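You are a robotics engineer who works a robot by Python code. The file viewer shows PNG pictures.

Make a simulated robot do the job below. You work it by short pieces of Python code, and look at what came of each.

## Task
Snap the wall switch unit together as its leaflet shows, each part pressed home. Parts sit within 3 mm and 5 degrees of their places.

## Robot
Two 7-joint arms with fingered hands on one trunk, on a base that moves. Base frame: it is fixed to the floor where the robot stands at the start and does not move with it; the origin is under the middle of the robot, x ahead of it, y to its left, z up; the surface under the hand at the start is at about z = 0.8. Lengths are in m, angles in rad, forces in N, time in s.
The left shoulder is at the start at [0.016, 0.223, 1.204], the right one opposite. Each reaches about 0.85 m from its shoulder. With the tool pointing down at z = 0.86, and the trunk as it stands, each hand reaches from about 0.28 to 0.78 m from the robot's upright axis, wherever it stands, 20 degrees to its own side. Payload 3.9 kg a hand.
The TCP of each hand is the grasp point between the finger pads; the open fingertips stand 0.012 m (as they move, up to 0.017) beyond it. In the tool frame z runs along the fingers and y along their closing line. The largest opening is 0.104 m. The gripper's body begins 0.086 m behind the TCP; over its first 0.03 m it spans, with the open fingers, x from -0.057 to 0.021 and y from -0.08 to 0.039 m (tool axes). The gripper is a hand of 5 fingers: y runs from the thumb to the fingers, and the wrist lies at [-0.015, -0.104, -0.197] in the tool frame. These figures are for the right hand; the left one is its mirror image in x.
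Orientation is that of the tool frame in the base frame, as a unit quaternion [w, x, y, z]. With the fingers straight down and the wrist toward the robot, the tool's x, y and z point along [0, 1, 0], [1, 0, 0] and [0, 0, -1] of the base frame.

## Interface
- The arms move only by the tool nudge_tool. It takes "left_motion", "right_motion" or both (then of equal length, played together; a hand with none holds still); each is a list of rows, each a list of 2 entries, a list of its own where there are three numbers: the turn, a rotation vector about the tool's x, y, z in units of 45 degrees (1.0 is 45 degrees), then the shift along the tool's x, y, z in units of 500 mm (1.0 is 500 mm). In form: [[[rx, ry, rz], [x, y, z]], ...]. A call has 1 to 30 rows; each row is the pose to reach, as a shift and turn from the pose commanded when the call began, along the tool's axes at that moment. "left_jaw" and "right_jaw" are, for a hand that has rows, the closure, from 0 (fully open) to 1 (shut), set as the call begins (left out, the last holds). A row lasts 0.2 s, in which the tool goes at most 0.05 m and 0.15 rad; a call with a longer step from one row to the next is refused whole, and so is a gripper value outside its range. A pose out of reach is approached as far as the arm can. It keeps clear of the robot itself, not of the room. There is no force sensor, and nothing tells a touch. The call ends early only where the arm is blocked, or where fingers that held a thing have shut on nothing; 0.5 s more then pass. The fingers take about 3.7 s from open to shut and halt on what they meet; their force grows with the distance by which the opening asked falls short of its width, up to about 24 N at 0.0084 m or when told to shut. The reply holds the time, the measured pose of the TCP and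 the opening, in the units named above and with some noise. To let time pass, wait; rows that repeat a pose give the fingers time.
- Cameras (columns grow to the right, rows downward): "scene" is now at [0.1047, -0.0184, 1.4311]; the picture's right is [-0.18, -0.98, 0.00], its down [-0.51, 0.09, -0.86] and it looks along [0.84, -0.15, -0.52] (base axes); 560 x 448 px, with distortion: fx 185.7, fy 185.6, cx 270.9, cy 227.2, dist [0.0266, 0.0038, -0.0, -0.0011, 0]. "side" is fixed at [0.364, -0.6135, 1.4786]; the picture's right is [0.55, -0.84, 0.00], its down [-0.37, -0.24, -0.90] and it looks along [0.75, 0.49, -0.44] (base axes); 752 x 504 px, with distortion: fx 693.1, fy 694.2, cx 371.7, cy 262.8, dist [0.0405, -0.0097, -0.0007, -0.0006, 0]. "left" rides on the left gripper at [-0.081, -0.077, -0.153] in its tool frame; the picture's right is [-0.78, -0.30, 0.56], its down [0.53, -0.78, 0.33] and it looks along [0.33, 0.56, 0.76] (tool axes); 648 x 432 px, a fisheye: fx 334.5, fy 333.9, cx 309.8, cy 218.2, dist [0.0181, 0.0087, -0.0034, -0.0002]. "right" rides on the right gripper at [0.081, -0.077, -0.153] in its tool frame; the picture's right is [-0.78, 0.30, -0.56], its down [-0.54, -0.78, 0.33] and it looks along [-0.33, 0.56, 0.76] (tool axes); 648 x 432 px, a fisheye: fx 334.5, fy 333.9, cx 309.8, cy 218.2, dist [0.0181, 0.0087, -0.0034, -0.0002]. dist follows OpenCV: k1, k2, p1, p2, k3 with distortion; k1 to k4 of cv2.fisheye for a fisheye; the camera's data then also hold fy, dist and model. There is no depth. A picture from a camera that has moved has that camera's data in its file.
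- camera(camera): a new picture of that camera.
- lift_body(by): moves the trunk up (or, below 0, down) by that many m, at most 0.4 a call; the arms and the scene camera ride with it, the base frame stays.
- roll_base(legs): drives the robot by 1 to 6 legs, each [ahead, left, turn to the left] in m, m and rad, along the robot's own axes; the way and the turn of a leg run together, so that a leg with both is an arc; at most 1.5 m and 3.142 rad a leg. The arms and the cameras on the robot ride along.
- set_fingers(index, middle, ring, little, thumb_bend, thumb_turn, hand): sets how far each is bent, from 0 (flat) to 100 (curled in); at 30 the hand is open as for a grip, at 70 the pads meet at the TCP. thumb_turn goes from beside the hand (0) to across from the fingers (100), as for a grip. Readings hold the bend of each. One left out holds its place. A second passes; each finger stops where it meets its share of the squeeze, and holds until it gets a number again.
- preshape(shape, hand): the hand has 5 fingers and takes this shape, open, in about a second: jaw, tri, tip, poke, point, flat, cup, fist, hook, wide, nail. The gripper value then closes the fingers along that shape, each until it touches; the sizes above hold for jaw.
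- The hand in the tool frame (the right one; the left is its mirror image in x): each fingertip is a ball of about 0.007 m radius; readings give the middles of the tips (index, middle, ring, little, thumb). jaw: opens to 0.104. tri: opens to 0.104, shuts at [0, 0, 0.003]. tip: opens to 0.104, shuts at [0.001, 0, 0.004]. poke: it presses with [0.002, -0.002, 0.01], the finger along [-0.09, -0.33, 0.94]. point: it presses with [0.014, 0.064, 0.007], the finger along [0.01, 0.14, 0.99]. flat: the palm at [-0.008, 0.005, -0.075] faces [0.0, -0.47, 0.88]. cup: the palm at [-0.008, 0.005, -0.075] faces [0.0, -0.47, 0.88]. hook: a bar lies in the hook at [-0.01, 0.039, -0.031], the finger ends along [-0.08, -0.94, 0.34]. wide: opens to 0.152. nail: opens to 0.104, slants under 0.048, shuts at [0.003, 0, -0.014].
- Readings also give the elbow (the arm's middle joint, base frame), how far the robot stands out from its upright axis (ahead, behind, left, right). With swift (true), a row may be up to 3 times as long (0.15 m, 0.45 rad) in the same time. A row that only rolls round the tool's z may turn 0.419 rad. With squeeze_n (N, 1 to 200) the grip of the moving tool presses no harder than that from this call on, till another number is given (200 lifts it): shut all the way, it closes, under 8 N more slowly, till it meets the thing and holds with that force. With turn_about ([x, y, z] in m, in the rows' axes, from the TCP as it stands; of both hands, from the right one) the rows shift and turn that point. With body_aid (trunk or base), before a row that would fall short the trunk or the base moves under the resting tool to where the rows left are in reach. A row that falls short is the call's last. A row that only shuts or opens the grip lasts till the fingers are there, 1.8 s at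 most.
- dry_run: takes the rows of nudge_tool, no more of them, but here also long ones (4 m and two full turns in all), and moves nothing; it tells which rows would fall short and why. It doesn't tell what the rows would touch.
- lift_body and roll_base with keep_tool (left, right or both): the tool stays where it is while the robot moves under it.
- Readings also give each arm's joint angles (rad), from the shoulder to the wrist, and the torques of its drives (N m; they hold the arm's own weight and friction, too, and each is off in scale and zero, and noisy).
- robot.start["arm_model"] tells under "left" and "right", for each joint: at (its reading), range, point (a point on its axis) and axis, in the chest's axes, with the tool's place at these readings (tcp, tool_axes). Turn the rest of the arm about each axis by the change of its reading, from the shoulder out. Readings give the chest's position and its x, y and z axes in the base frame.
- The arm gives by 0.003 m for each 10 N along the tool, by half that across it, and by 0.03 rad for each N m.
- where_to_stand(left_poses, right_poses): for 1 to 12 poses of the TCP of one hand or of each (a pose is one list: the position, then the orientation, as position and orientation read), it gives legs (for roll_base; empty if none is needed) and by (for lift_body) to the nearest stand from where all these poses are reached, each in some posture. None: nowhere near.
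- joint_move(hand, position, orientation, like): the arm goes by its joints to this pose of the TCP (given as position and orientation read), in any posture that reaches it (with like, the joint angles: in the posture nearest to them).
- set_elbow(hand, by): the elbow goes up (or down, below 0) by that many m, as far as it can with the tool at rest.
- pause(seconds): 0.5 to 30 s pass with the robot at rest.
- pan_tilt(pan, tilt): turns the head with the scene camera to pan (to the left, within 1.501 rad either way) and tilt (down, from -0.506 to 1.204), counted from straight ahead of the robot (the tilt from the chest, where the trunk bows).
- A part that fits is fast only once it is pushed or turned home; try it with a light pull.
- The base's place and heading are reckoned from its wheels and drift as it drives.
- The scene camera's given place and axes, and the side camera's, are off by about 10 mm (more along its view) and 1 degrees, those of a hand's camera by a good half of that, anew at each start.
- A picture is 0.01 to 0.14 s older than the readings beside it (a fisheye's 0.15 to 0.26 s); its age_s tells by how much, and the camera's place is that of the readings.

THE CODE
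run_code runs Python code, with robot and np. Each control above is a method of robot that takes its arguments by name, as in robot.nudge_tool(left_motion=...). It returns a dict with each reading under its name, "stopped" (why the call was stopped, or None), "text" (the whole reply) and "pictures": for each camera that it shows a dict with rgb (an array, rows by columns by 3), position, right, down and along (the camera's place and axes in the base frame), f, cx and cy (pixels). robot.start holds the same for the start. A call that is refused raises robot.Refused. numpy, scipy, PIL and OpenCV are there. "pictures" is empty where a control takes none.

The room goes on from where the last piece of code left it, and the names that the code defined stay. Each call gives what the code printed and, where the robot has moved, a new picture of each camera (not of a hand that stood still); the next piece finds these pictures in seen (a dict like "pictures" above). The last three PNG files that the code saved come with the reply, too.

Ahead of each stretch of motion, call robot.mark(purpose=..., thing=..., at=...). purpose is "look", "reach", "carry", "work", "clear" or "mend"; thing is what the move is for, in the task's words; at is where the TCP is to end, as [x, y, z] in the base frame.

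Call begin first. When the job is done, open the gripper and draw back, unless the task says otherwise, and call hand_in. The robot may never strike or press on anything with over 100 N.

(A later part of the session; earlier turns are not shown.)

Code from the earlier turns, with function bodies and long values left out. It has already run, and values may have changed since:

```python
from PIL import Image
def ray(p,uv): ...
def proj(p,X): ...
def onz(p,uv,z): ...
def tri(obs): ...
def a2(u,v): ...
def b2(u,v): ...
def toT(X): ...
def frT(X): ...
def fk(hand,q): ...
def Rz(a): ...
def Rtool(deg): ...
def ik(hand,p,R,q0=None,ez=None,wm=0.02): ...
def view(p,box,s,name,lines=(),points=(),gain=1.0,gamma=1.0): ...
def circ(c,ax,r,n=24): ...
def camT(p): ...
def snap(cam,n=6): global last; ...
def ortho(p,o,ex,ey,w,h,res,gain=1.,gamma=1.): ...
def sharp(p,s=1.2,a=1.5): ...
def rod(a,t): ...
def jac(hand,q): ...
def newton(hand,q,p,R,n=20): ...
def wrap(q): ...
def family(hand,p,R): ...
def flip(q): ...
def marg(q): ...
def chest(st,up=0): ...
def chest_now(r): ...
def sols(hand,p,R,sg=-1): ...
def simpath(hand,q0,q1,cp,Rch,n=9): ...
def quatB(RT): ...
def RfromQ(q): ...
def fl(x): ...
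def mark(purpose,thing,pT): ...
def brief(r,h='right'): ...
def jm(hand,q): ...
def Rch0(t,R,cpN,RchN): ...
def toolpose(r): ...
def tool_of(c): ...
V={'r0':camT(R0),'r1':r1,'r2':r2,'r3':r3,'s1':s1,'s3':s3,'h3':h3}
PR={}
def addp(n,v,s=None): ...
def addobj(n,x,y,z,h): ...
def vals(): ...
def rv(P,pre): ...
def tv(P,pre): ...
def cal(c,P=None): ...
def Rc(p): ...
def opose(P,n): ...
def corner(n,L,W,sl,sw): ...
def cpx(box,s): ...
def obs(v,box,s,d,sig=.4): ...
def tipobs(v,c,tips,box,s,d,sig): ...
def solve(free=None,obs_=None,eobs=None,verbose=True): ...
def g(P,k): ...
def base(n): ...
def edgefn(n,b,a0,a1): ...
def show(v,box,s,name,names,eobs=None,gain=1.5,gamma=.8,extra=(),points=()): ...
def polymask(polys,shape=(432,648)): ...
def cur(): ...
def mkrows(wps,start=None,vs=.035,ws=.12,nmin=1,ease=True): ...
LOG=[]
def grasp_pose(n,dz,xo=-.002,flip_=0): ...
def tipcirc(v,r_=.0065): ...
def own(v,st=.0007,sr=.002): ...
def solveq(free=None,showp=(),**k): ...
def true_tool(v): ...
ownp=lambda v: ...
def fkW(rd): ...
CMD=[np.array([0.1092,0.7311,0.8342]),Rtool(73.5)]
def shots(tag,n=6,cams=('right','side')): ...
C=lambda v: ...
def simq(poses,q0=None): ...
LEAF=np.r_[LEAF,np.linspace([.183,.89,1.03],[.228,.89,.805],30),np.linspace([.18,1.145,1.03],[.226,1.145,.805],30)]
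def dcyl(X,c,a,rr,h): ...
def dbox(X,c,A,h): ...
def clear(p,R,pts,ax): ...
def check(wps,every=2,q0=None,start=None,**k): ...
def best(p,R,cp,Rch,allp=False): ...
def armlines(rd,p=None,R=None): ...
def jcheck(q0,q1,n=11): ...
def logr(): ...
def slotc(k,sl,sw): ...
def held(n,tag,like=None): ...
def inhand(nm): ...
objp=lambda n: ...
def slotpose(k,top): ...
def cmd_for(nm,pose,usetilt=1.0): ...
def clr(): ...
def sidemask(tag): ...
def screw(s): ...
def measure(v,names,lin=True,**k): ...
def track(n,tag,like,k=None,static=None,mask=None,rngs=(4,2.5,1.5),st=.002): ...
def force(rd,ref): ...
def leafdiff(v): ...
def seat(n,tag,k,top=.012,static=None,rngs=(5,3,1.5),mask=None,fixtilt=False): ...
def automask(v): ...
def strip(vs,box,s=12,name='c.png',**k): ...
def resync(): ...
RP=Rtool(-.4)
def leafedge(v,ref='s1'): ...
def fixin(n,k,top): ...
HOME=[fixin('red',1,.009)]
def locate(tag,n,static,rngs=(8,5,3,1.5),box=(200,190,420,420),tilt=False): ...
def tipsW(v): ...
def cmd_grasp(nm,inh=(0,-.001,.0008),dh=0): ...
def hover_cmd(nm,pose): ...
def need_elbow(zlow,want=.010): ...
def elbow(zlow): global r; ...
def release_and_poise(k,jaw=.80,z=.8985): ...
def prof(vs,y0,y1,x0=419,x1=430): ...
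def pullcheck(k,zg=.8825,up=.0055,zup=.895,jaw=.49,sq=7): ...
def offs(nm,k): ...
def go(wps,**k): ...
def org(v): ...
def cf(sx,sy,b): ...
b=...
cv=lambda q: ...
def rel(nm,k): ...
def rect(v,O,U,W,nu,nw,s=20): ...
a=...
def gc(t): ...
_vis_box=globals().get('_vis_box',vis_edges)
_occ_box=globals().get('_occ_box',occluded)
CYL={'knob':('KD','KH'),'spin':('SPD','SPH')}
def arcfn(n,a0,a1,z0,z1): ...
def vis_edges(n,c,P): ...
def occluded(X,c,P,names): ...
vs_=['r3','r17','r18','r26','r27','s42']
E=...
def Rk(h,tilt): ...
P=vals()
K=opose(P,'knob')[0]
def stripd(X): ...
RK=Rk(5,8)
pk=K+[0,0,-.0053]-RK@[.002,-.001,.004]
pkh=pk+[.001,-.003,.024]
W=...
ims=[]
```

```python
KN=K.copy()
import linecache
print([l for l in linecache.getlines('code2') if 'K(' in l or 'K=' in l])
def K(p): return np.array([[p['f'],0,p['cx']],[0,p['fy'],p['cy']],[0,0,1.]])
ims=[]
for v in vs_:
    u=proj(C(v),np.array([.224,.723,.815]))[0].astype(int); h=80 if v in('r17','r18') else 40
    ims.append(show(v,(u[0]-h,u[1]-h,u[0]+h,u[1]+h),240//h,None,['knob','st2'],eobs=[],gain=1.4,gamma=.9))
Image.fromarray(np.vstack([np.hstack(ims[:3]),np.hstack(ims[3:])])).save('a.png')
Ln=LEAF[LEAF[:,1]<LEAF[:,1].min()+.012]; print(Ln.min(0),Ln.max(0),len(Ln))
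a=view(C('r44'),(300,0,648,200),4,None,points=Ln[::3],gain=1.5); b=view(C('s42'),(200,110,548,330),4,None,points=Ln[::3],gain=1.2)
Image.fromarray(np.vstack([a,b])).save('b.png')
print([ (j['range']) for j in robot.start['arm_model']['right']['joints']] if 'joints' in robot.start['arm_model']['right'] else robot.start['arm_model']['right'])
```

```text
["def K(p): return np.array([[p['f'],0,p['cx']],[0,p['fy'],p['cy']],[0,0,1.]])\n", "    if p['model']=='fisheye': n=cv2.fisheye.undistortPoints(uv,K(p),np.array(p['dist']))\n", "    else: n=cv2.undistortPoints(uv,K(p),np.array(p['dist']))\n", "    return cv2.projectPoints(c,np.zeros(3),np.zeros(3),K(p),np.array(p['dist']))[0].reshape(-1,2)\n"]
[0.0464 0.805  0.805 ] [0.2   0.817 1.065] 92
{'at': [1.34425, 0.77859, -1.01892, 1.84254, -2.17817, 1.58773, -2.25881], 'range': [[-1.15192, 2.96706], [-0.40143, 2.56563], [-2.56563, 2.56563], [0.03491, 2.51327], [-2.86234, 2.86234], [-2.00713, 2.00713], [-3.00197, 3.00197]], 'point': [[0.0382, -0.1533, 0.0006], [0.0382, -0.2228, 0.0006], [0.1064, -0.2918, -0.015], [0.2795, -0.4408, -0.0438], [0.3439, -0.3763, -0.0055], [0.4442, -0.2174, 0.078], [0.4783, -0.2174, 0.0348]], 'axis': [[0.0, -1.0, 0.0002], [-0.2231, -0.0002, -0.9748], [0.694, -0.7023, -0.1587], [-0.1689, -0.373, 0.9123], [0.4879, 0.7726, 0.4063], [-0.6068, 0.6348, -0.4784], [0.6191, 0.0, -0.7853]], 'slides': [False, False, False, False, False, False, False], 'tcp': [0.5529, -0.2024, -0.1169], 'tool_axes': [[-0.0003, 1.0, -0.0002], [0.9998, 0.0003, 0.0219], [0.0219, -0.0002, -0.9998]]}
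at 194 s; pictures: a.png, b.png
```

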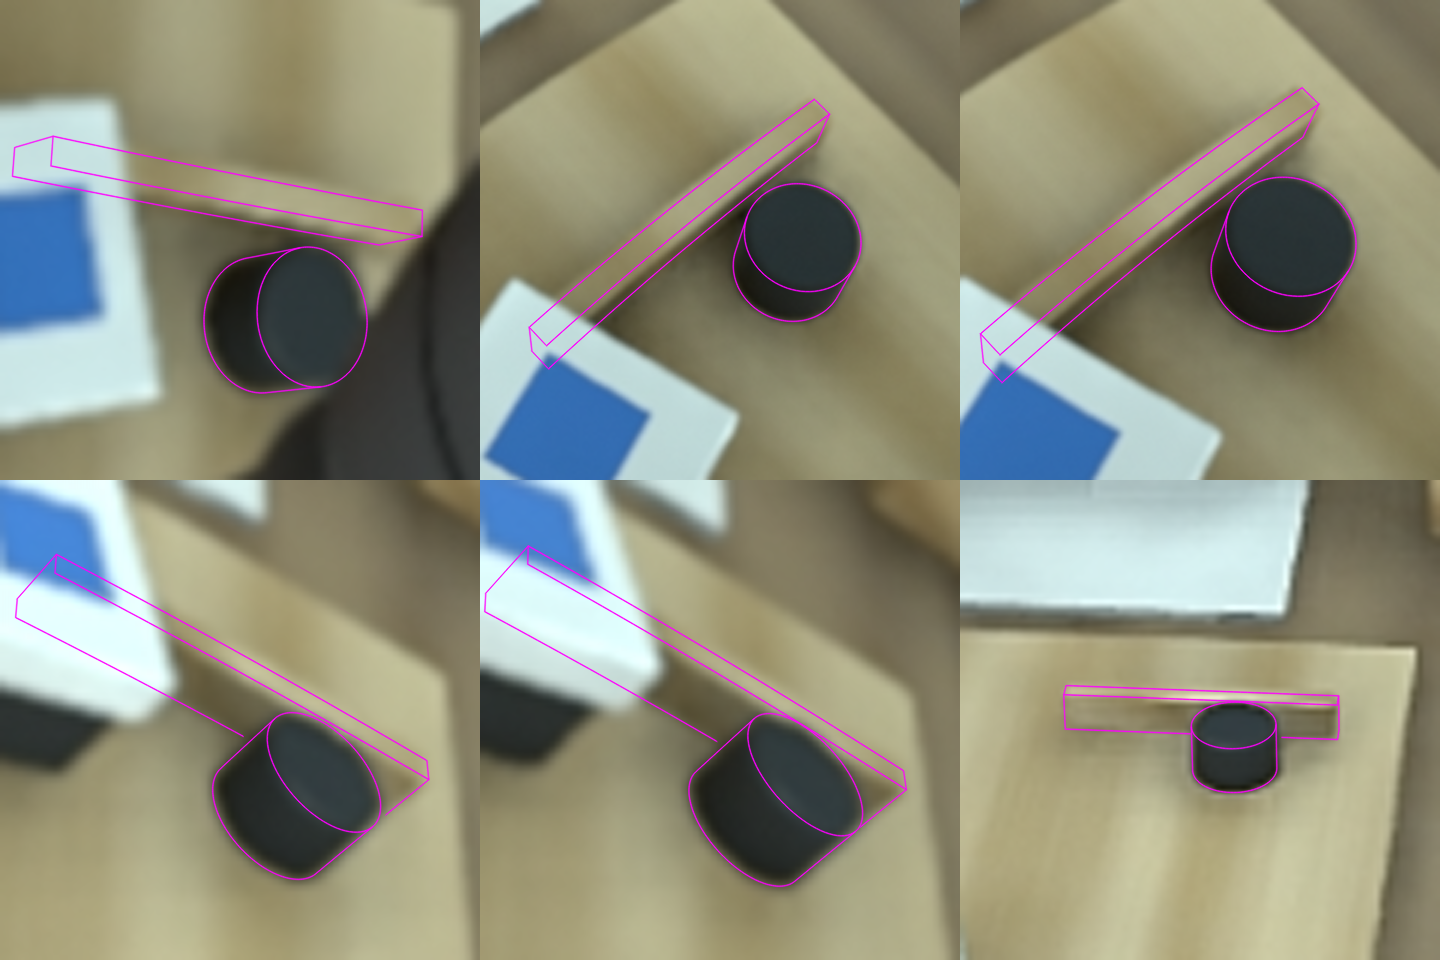

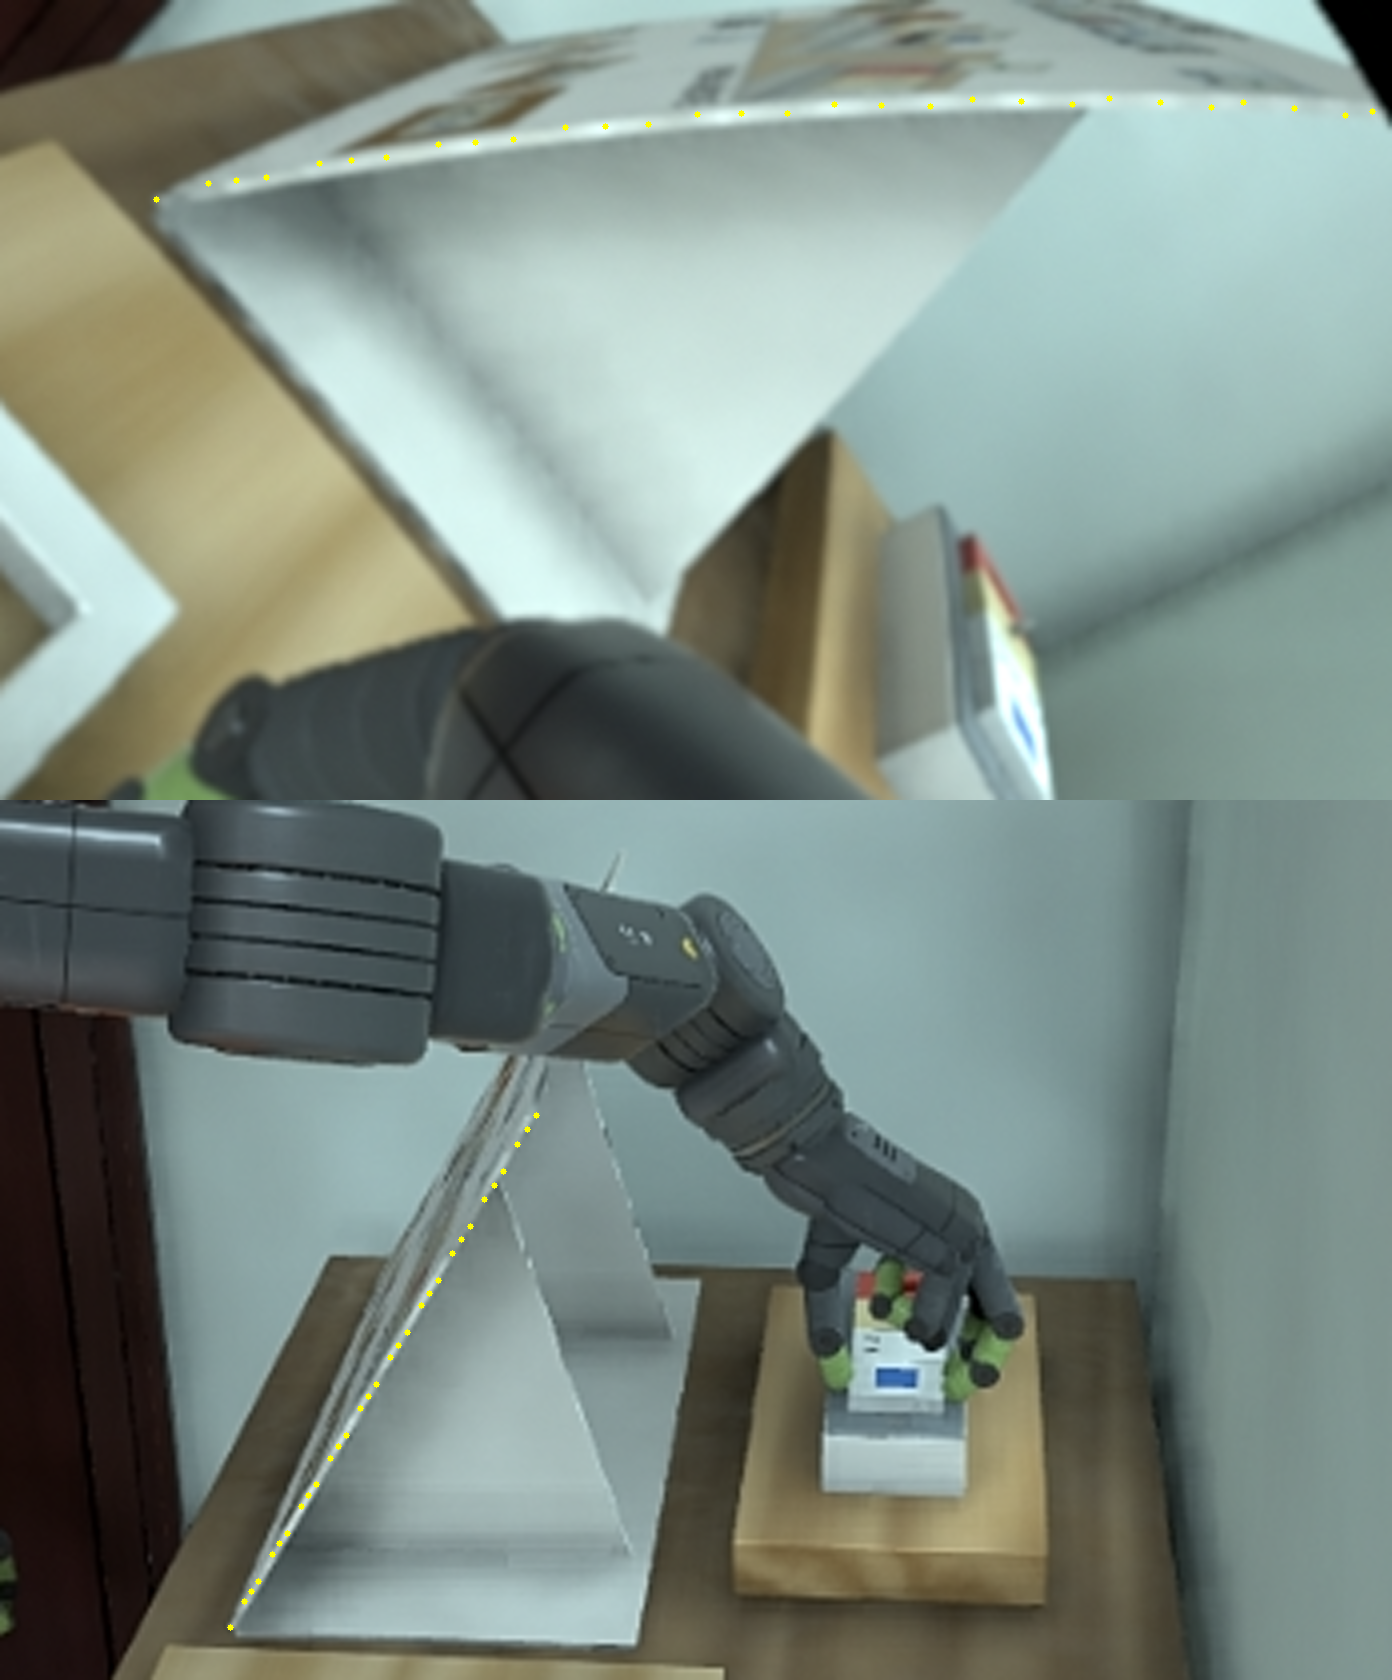

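```python
mark('clear','rocker',np.r_[CMD[0][:2],.918])
go([(CMD[0]+[0,0,-.001],CMD[1])],jaw=.50,sq=200)
shots('66',cams=('side',)); print(gc('66'))
rows,_=mkrows(W+[(pk,RK)],start=CMD,vs=.045,ws=.14); d=robot.dry_run(right_motion=rows); print(d['text'][:300]); assert 'every row is in reach' in d['text']
mark('reach','knob',pk)
go(W,vs=.045,ws=.14); print(clr())
shots('67'); print(gc('67'))
_measure2=globals().get('_measure2',measure)
def measure(v,names,occl=None,**k):
    occl=occl or names; cy=[n for n in names if base(n)=='knob']
    if not cy or 'lin' in k: return _measure2(v,[n for n in names if n!='spin' or 'lin' in k],occl=occl,**k)
    nn=[n for n in names if n!='spin']
    return [e for e in _measure2(v,nn,occl=occl,**k) if e[-1] not in cy]+[e for e in _measure2(v,nn,occl=occl,lin=False,**k) if e[-1] in cy]
n67=locate('67','knob',['mat','st2'],rngs=(6,4,3,1.5))
```

```text
t 196.7 stop None | right [0.3614 1.0574 0.884 ] ypr [-0.34 -0.11 -0.03] w 0.0522 bend [50.0, 50.0, 95.0, 96.0, 51.0, 100.0] 
  q [1.59, 0.307, -2.101, 0.894, 1.211, -0.984, 1.477] elb [0.119 0.8   1.194] tq [18.93, 3.02, 5.16, -2.39, -0.54, 0.43, 0.19] chest [-0.3511  0.8462  1.2056]
  rows 1 cmd [0.3593 1.059  0.8886] cam err [ 1.1 -0.2 -3.1] read err [ 2.1 -1.6 -4.6] deg [-0.07 -0.05  0.05] 
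  tips [[0.0085, 0.0334, 0.0043], [-0.0076, 0.0336, 0.0035], [0.0001, -0.0347, 0.0029]]
[425.04 227.73]
every row is in reach
right fingertips at the last pose, as now bent (base frame): [[1.216, -0.054, 0.814], [1.202, -0.063, 0.813], [1.16, -0.044, 0.87], [1.149, -0.049, 0.874], [1.172, -0.002, 0.815]]
t 200.4 stop None | right [0.2369 0.7059 0.8436] ypr [5.05 0.56 8.19] w 0.0522 bend [50.0, 50.0, 95.0, 96.0, 51.0, 100.0] 
  q [1.628, 1.553, -2.21, 2.009, 0.513, -0.73, 1.609] elb [0.011 0.433 1.195] tq [5.35, 1.74, 7.16, 0.64, -0.3, 0.36, 0.12] chest [-0.3524  0.8446  1.2069]
  rows 14 cmd [0.2358 0.7055 0.8456] cam err [ 2.4 -0.4 -2.9] read err [ 1.2  0.4 -2. ] deg [0.12 0.05 0.12] 
  tips [[0.0085, 0.0334, 0.0043], [-0.0076, 0.0336, 0.0035], [0.0001, -0.0347, 0.0029]]
(np.float64(0.022), 'cam')
[425.06 227.67]
{'r67_e': 0.52} true-cmd [ 0.3 -0.5 -2.8] knob@67 [0.2334 0.7108 0.8236] -0.25 was [0.2335 0.7109 0.8233] -0.0 inhand [ 3.3 -2.1 19.9]
at 200 s; pictures: scene, right, side, a.png, b.png
```

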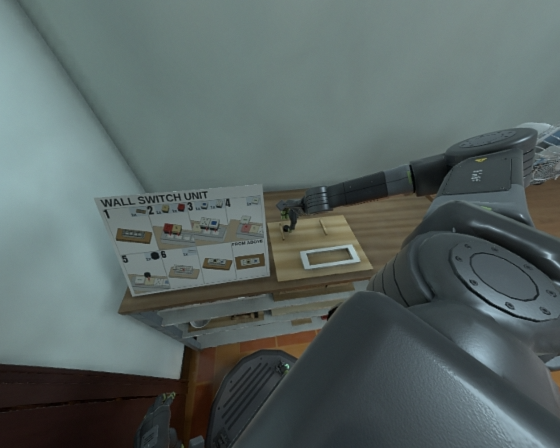

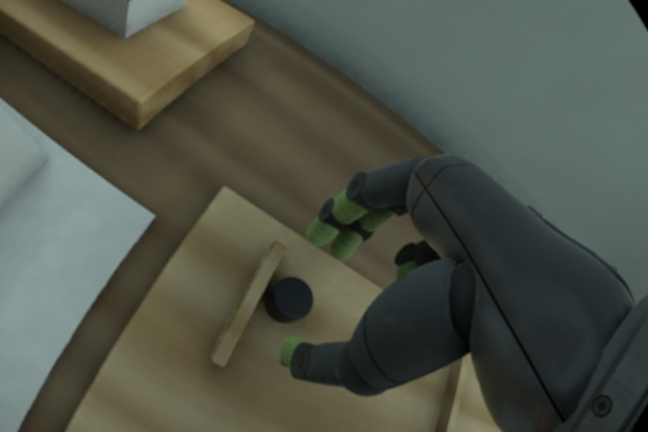

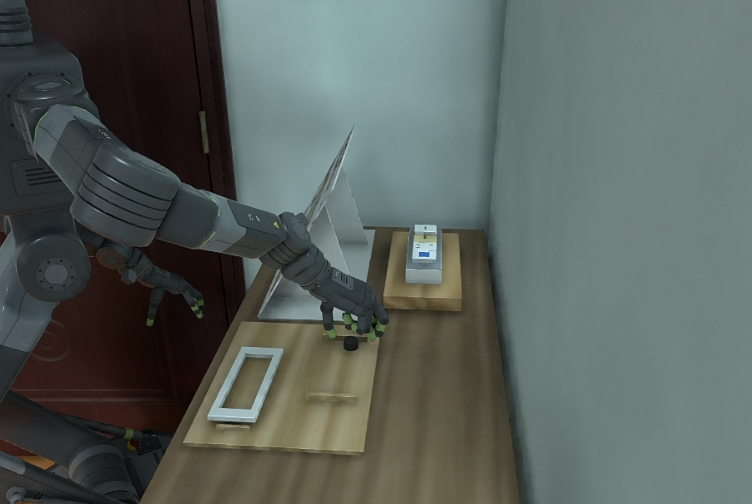

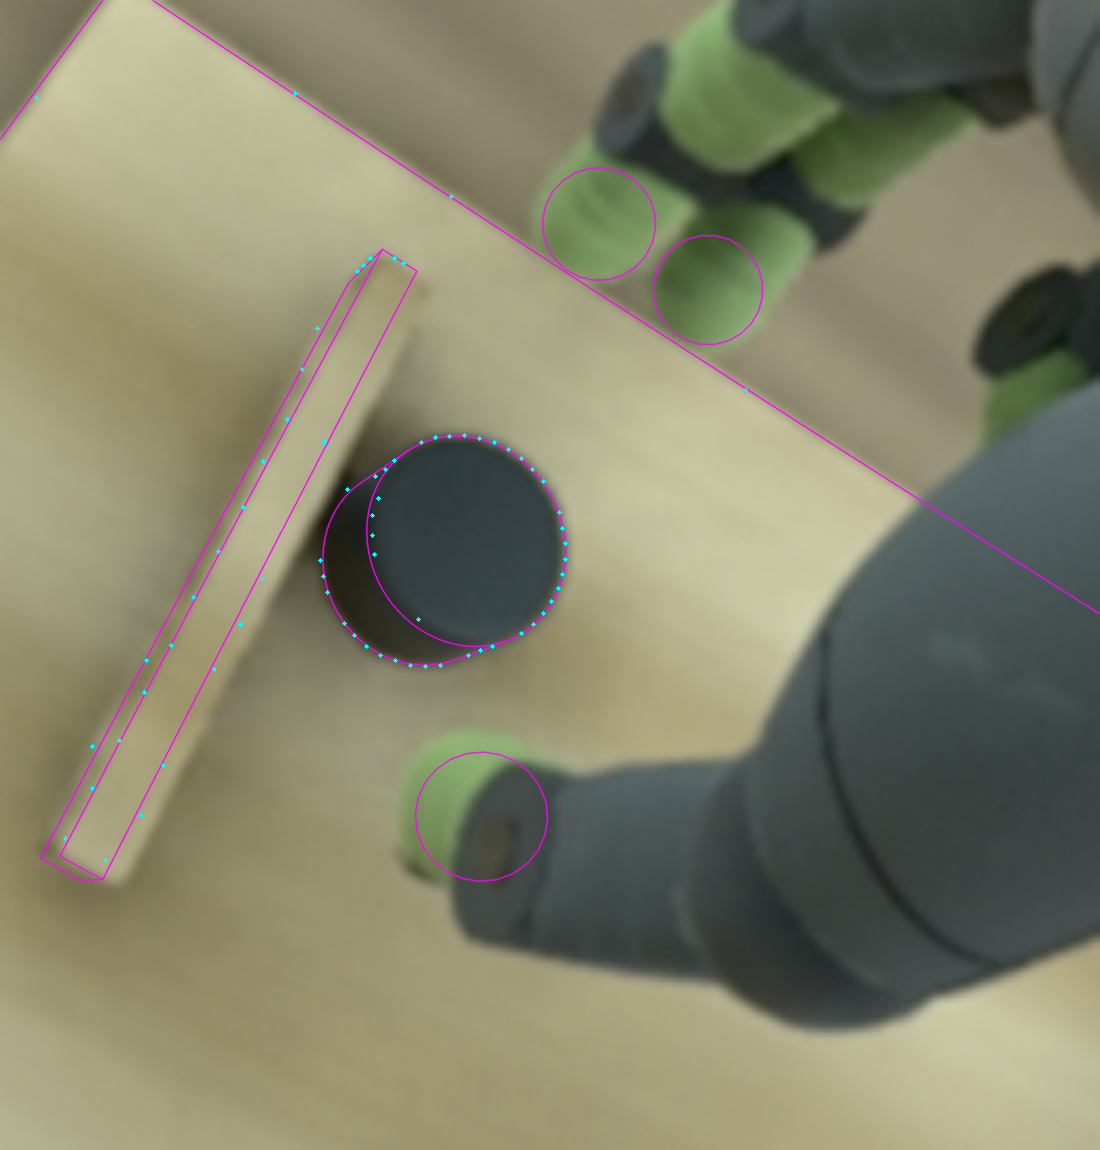

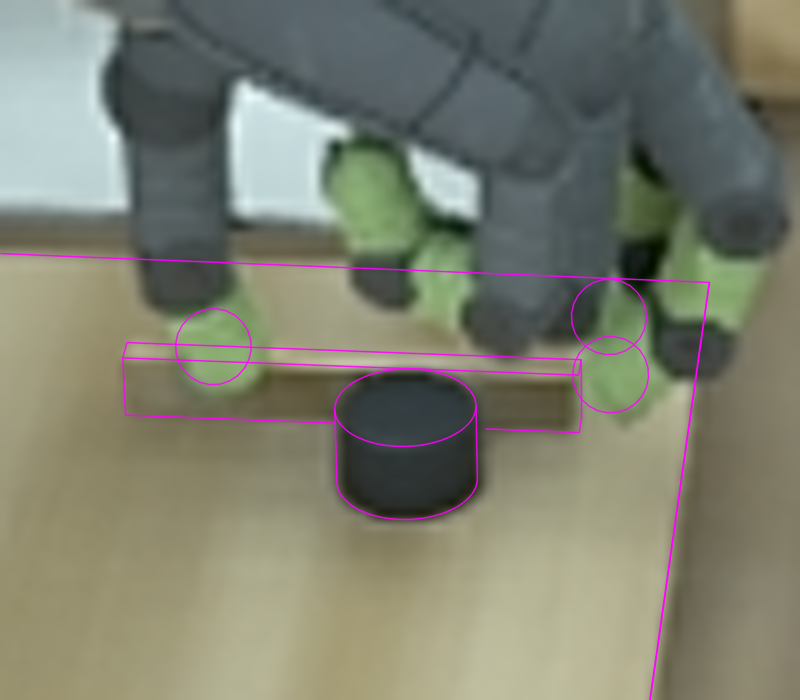

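```python
KN=opose(vals(),n67)[0]; RK=Rk(2,9)
pk=KN+[0,0,-.005]-RK@[.0022,-.001,.004]; pc=pk-[.0005,0,-.0024]; print(pk,pc)
check([(pc,RK)],every=1,nmin=4)
go([(pc,RK)],nmin=4,jaw=.66)
shots('68'); n68=locate('68','knob',['mat'],rngs=(6,4,3,1.5)); print(force(LOG[-1],LOG[-2]),clr())
```

```text
[0.2345 0.7081 0.8222] [0.234  0.7081 0.8246]
0 [0.235 0.706 0.842] 4 [ 1.62  1.54 -2.21  2.01  0.5  -0.74  1.64] m 0.35 elb [0.01 0.43 1.2 ] (np.float64(0.021), 'cam') True
1 [0.235 0.707 0.835] 3 [ 1.61  1.53 -2.22  2.    0.47 -0.74  1.7 ] m 0.34 elb [0.02 0.43 1.19] (np.float64(0.018), 'cam') True
2 [0.234 0.708 0.827] 2 [ 1.59  1.51 -2.23  1.99  0.43 -0.74  1.76] m 0.33 elb [0.02 0.44 1.19] (np.float64(0.016), 'cam') True
3 [0.234 0.708 0.825] 2 [ 1.58  1.5  -2.24  1.99  0.42 -0.74  1.79] m 0.33 elb [0.02 0.44 1.19] (np.float64(0.015), 'cam') True
t 201.7 stop None | right [0.2354 0.7062 0.8222] ypr [2.35 0.08 8.96] w 0.0362 bend [57.0, 57.0, 95.0, 96.0, 56.0, 100.0] 
  q [1.569, 1.501, -2.231, 1.986, 0.398, -0.731, 1.796] elb [0.028 0.441 1.195] tq [5.52, 3.3, 6.82, 0.93, -0.35, 0.29, 0.14] chest [-0.3525  0.8448  1.2069]
  rows 4 cmd [0.234  0.7081 0.8246] cam err [ 1.4 -0.7 -2.7] read err [ 1.3 -1.9 -2.4] deg [-0.11 -0.16  0.16] 
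  tips [[0.0092, 0.025, 0.0041], [-0.0097, 0.024, 0.003], [0.0, -0.025, 0.0027]]
{'r68_e': 0.4} true-cmd [ 0.8 -0.6 -3.2] knob@68 [0.2336 0.711  0.8234] -0.59 was [0.2335 0.7109 0.8233] -0.0 inhand [ 3.8 -1.1 -1.5]
[ 2.4  1.9 -3.4] (np.float64(0.017), 'cam')
at 202 s; pictures: scene, right, side, a.png, b.png
```

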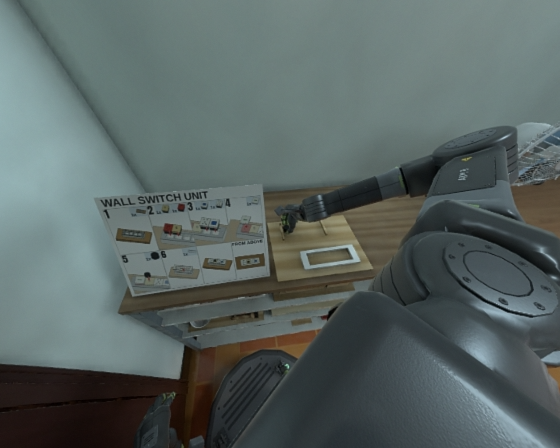

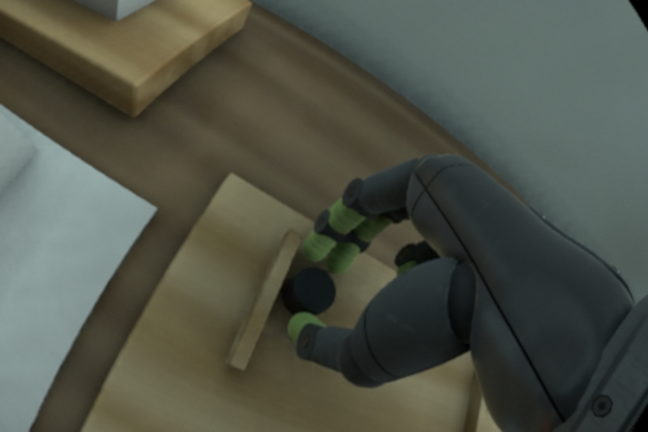

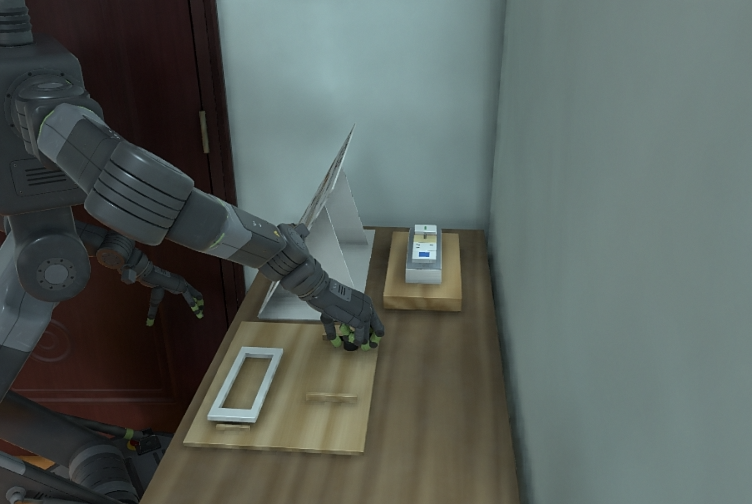

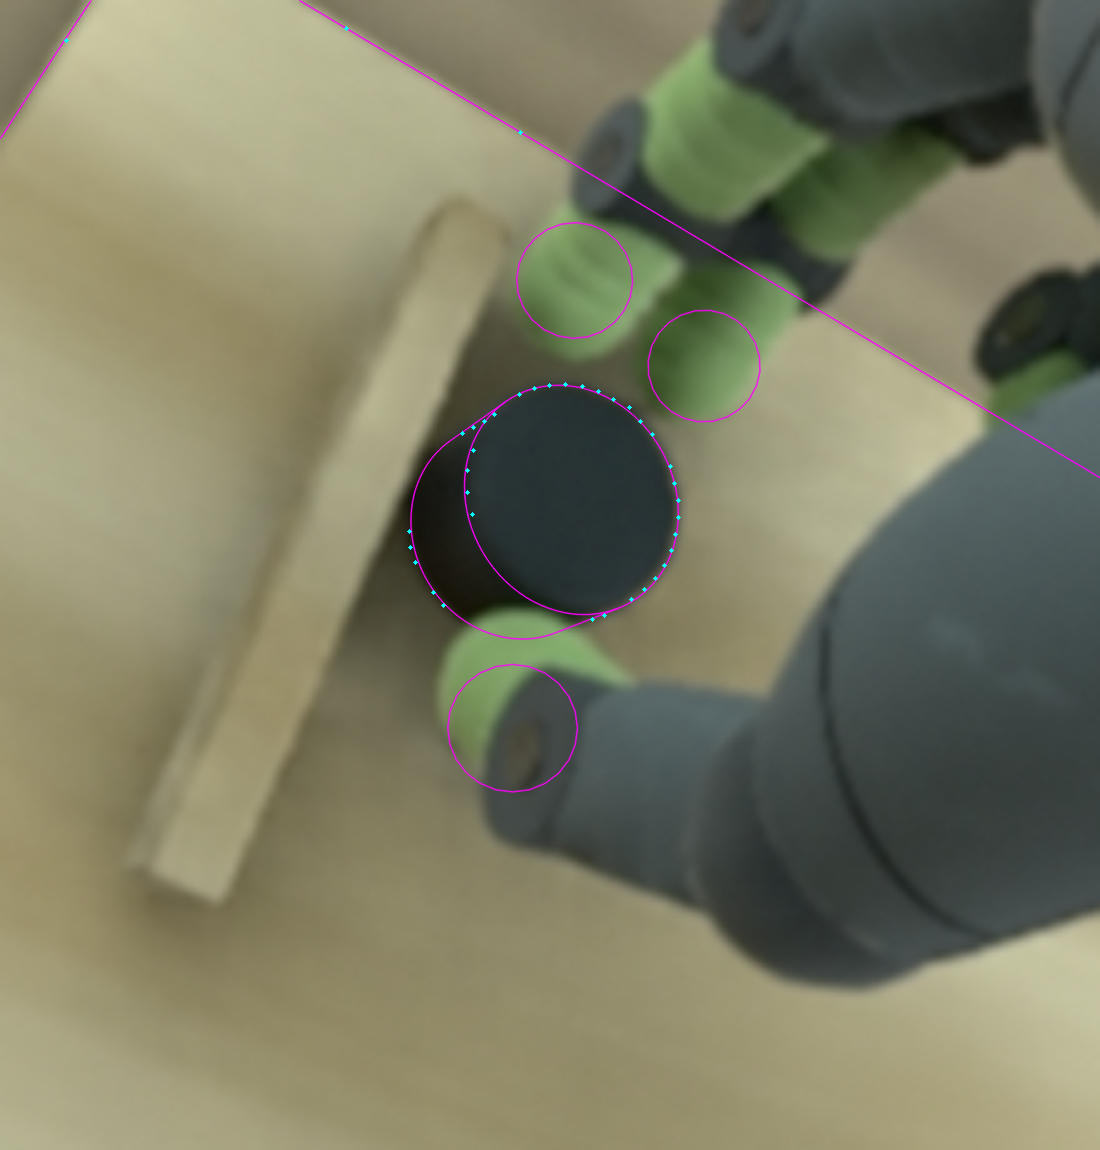

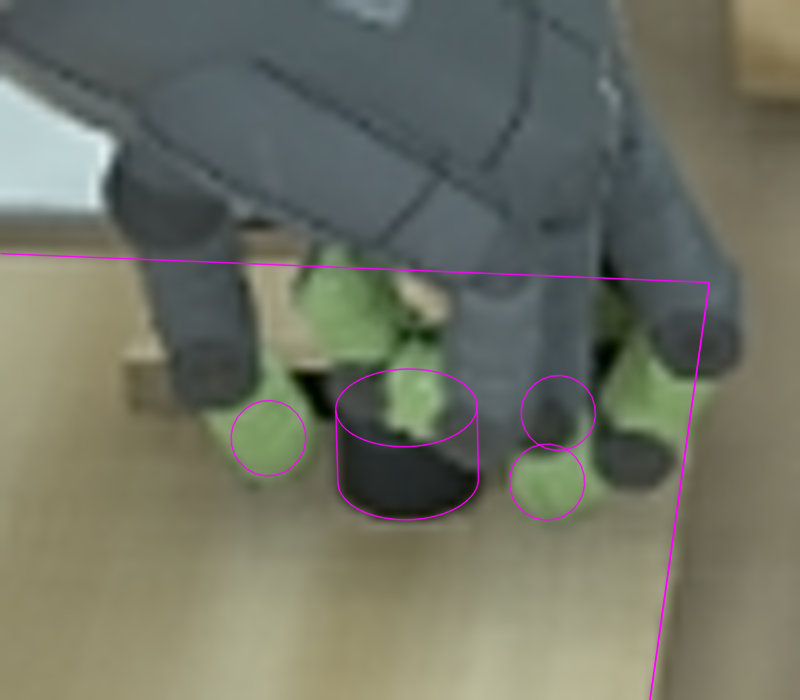

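```python
go([(CMD[0]+[0,.0013,.0003],RK)],nmin=1)
go([tuple(CMD)],jaw=1.0,sq=7)
shots('69')
def trackk(tag,like,k=None,static=None,rngs=(4,2.5,1.5),st=.002,tilt=.04):
    v='r'+tag; c=C(v); sidemask(tag); V[v]['mask']=KMASK
    for i in range(3): PR[f'o{v}_t{i}'][2]=st
    nm=held('knob',tag,like); PR[nm+'_h'][2]=1e-4; PR[nm+'_p'][2]=PR[nm+'_q'][2]=tilt
    for rng in rngs:
        E=measure(v,static+[nm],rng=rng)+(measure('s'+tag,[nm],occl=static+[nm],rng=min(rng,2.5)) if k else []); det,_=solve(objp(nm)+ownp(v),[],E,verbose=False)
    print({a:round(float(np.sqrt((e**2).mean())),2) for a,e in det.items()},'true-cmd',((true_tool(v)[0]-V[v]['rd']['cmd'][0])*1000).round(1))
    rel(nm,k or 2)
    show(v,(190,200,420,410),6,'a.png',static+[nm],eobs=E,gain=2.2,gamma=.65); u=proj(C('s'+tag),opose(vals(),nm)[0])[0].astype(int)
    a=show('s'+tag,(u[0]-25,u[1]-22,u[0]+25,u[1]+28),14,None,static+[nm],eobs=E,gain=1.3); b=view(V['s'+tag],(u[0]-25,u[1]-22,u[0]+25,u[1]+28),14,None,gain=1.3,gamma=.7)
    Image.fromarray(np.hstack([a,b])).save('b.png'); return nm
KMASK=automask('r69')
n69=trackk('69',n68,None,['mat'])
```

```text
t 202.3 stop None | right [0.2348 0.7075 0.8213] ypr [2.35 0.08 8.96] w 0.0362 bend [56.0, 56.0, 95.0, 96.0, 56.0, 100.0] 
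  q [1.569, 1.501, -2.231, 1.988, 0.4, -0.733, 1.794] elb [0.026 0.442 1.193] tq [5.49, 2.44, 6.87, 0.93, -0.35, 0.25, 0.19] chest [-0.3524  0.8447  1.2069]
  rows 1 cmd [0.234  0.7094 0.8249] cam err [ 1.7 -0.4 -4.1] read err [ 0.8 -1.9 -3.6] deg [-0.06 -0.21  0.3 ] 
  tips [[0.0092, 0.025, 0.0041], [-0.0088, 0.0252, 0.0038], [0.0, -0.025, 0.0027]]
t 204.0 stop None | right [0.2353 0.7082 0.8217] ypr [2.35 0.08 8.96] w 0.0198 bend [63.0, 65.0, 99.0, 100.0, 61.0, 100.0] 
  q [1.567, 1.497, -2.231, 1.986, 0.396, -0.733, 1.799] elb [0.025 0.443 1.194] tq [5.11, 2.58, 6.61, 0.86, -0.34, 0.31, 0.18] chest [-0.3525  0.8448  1.2069]
  rows 1 cmd [0.234  0.7094 0.8249] cam err [ 1.1  0.9 -4.6] read err [ 1.3 -1.1 -3.2] deg [-0.11 -0.21  0.2 ] 
  tips [[0.0082, 0.0156, 0.004], [-0.0079, 0.0141, 0.0026], [0.0001, -0.0185, 0.0023]]
{'r69_e': 0.47} true-cmd [ 0.8 -0.5 -4.1]
knob@69 top rel [-125.54 -308.54  -37.21] bottom rel [-126.41 -307.8   -51.16] ypr [0.09 3.62 3.01] inhand [ 5.74 -2.42 -7.4 ]
at 204 s; pictures: scene, right, side, a.png, b.png
```

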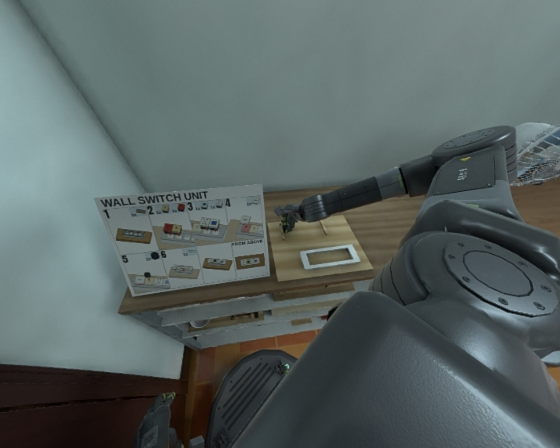

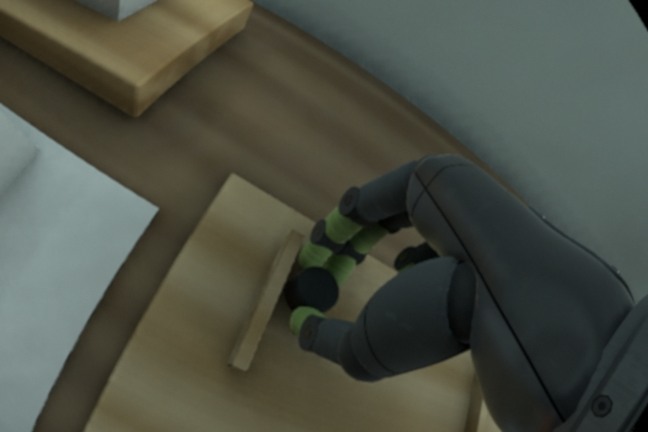

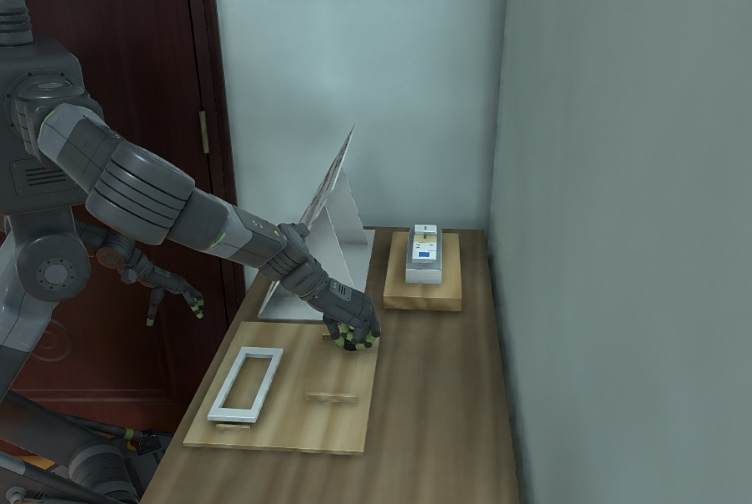

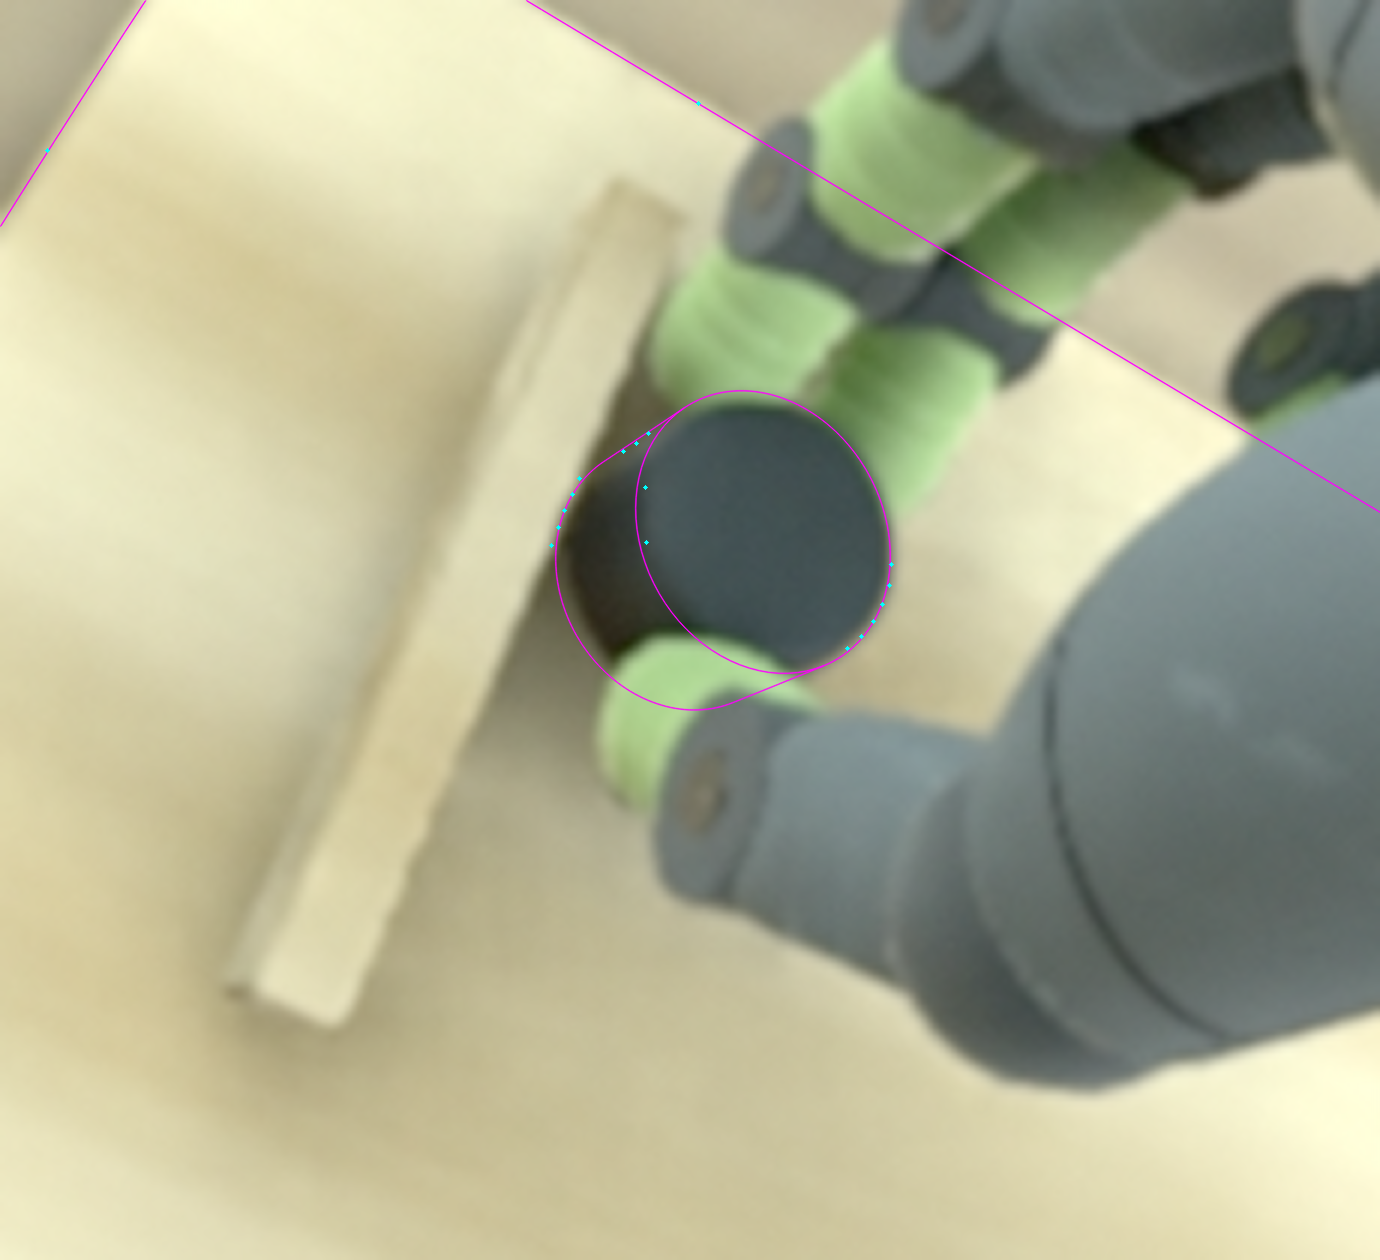

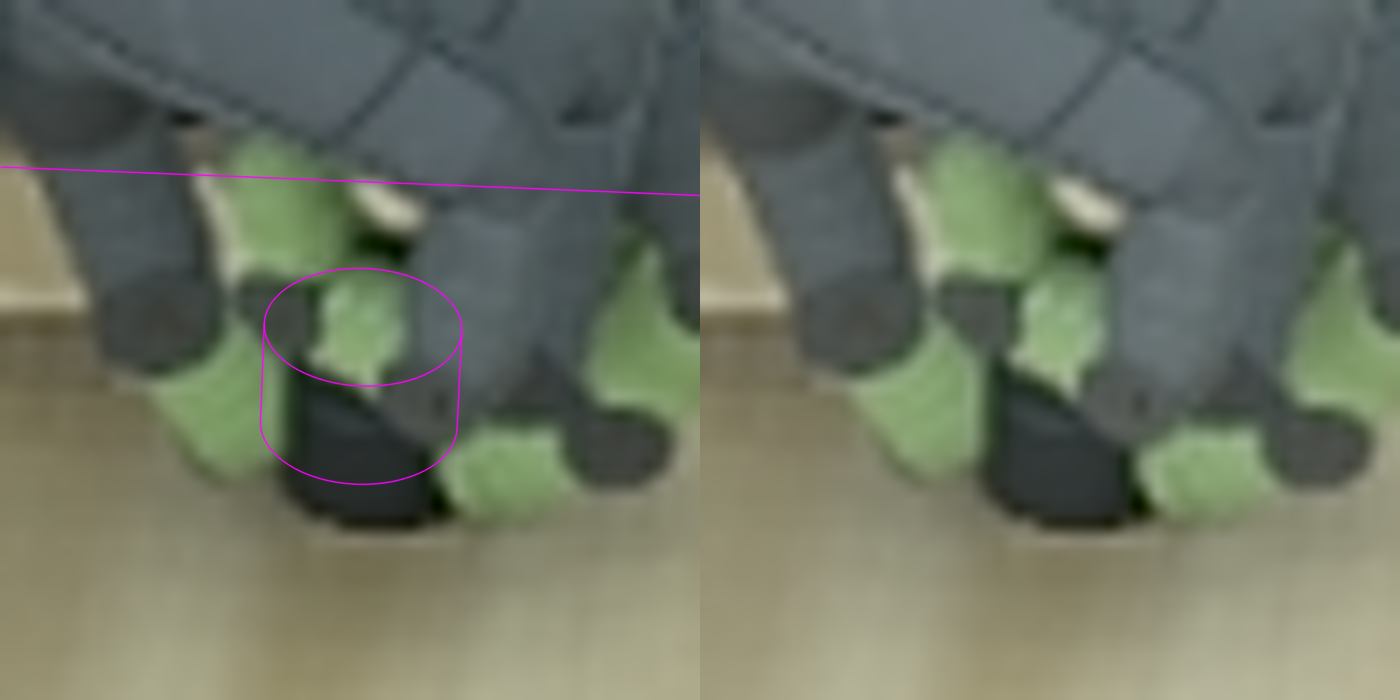

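```python
cvz=lambda L:[(int(round(x/6+190)),int(round(y/6+200))) for x,y in L]
KMASK=polymask([cvz([(575,700),(610,630),(680,612),(760,630),(830,680),(1000,700),(1380,380),(1380,1260),(640,900)]),[(345,335),(365,290),(392,262),(395,240),(405,148),(470,150),(648,290),(648,432),(470,432),(465,362),(380,408),(345,400)],cvz([(640,330),(730,130),(900,0),(1380,0),(1380,380),(1200,220),(1000,420),(960,380),(760,340)]),[(335,205),(350,170),(420,150),(400,215)]])
V['r69']['mask']=KMASK; n69='knob@69'; addobj(n69,*opose(vals(),n68)[0],0); PR[n69+'_z'][2]=.0002; PR[n69+'_h'][2]=1e-4; addp(n69+'_p',0,.03); addp(n69+'_q',0,.03)
for rng in (3,2,1.5):
    E=measure('r69',['mat',n69],rng=rng,crease=False); det,_=solve(objp(n69)+ownp('r69'),[],E,verbose=rng==1.5)
rel(n69,2); show('r69',(250,230,370,350),10,'a.png',['mat',n69],eobs=E,gain=2.2,gamma=.65)
u=proj(C('s69'),opose(vals(),n69)[0])[0].astype(int); show('s69',(u[0]-25,u[1]-22,u[0]+25,u[1]+28),14,'b.png',[n69],eobs=[],gain=1.3)
a,A=inhand(n69); RU=Rk(0,9)
ph=slotpose(2,.0196+.0155+.014)[0]-RU@a-[0,.0005,-.0035]; print(ph)
W=[(CMD[0]+[.002,-.004,.03],RK),([.27,.69,.885],RK),([.33,.69,.915],RK),([.378,.77,.94],RK),([.385,.93,.948],RU),(ph+[.008,-.012,.025],RU),(ph,RU)]
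check(W,every=1,vs=.045,ws=.14)
```

```text
rms {'r69_e': 0.39}
knob@69_x=234.6±0.4 knob@69_y=711.7±0.4 knob@69_z=823.5±0.2 knob@69_h=0.00°±0.01 knob@69_p=-1.49°±1.49 knob@69_q=0.31°±1.44 or69_t0=0.4±0.7 or69_t1=-0.3±0.4 or69_t2=-1.3±0.7 or69_r0=0.00°±0.14 or69_r1=0.01°±0.14 or69_r2=-0.04°±0.10
knob@69 top rel [-123.15 -310.11  -42.7 ] bottom rel [-122.79 -310.03  -56.7 ] ypr [ 0.53 -1.49  0.31] inhand [ 3.34 -0.81 -3.26]
[0.3586 1.0185 0.915 ]
0 [0.235 0.706 0.849] 2 [ 1.63  1.56 -2.2   2.03  0.52 -0.77  1.66] m 0.37 elb [0.01 0.43 1.2 ] (np.float64(0.02), 'cam') True
1 [0.261 0.692 0.879] 2 [ 1.7   1.6  -2.14  1.98  0.7  -0.78  1.44] m 0.43 elb [-0.    0.42  1.2 ] (np.float64(0.032), 'cam') True
2 [0.299 0.689 0.902] 2 [ 1.74  1.57 -2.09  1.86  0.87 -0.77  1.28] m 0.48 elb [0.01 0.43 1.2 ] (np.float64(0.036), 'cam') True
3 [0.339 0.693 0.918] 2 [ 1.76  1.48 -2.06  1.72  1.01 -0.76  1.16] m 0.5 elb [0.03 0.44 1.21] (np.float64(0.055), 'cam') True
4 [0.364 0.727 0.93 ] 2 [ 1.77  1.36 -2.05  1.62  1.06 -0.78  1.17] m 0.51 elb [0.06 0.47 1.21] (np.float64(0.064), 'cam') True
5 [0.378 0.768 0.94 ] 2 [ 1.77  1.24 -2.04  1.56  1.08 -0.8   1.22] m 0.52 elb [0.08 0.5  1.22] (np.float64(0.077), 'cam') True
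6 [0.382 0.812 0.945] 2 [ 1.76  1.12 -2.03  1.52  1.08 -0.84  1.29] m 0.54 elb [0.1  0.54 1.22] (np.float64(0.077), 'j7') True
7 [0.385 0.856 0.947] 1 [ 1.74  1.01 -2.02  1.46  1.08 -0.87  1.37] m 0.55 elb [0.11 0.57 1.23] (np.float64(0.068), 'wrist') True
8 [0.386 0.9   0.948] 0 [ 1.72  0.89 -2.    1.39  1.08 -0.91  1.43] m 0.56 elb [0.12 0.61 1.23] (np.float64(0.064), 'fore') True
9 [0.384 0.944 0.948] 0 [ 1.7   0.77 -1.99  1.31  1.1  -0.93  1.46] m 0.58 elb [0.13 0.65 1.23] (np.float64(0.063), 'fore') True
10 [0.374 0.987 0.946] 0 [ 1.68  0.66 -1.98  1.25  1.1  -0.96  1.51] m 0.59 elb [0.13 0.68 1.22] (np.float64(0.057), 'elb') True
11 [0.363 1.013 0.931] 0 [ 1.65  0.59 -1.98  1.21  1.08 -0.96  1.56] m 0.59 elb [0.13 0.71 1.22] (np.float64(0.042), 'wrist') True
12 [0.359 1.018 0.915] 0 [ 1.62  0.57 -1.98  1.2   1.06 -0.94  1.59] m 0.58 elb [0.13 0.71 1.21] (np.float64(0.03), 'wrist') True
at 204 s; pictures: a.png, b.png
```

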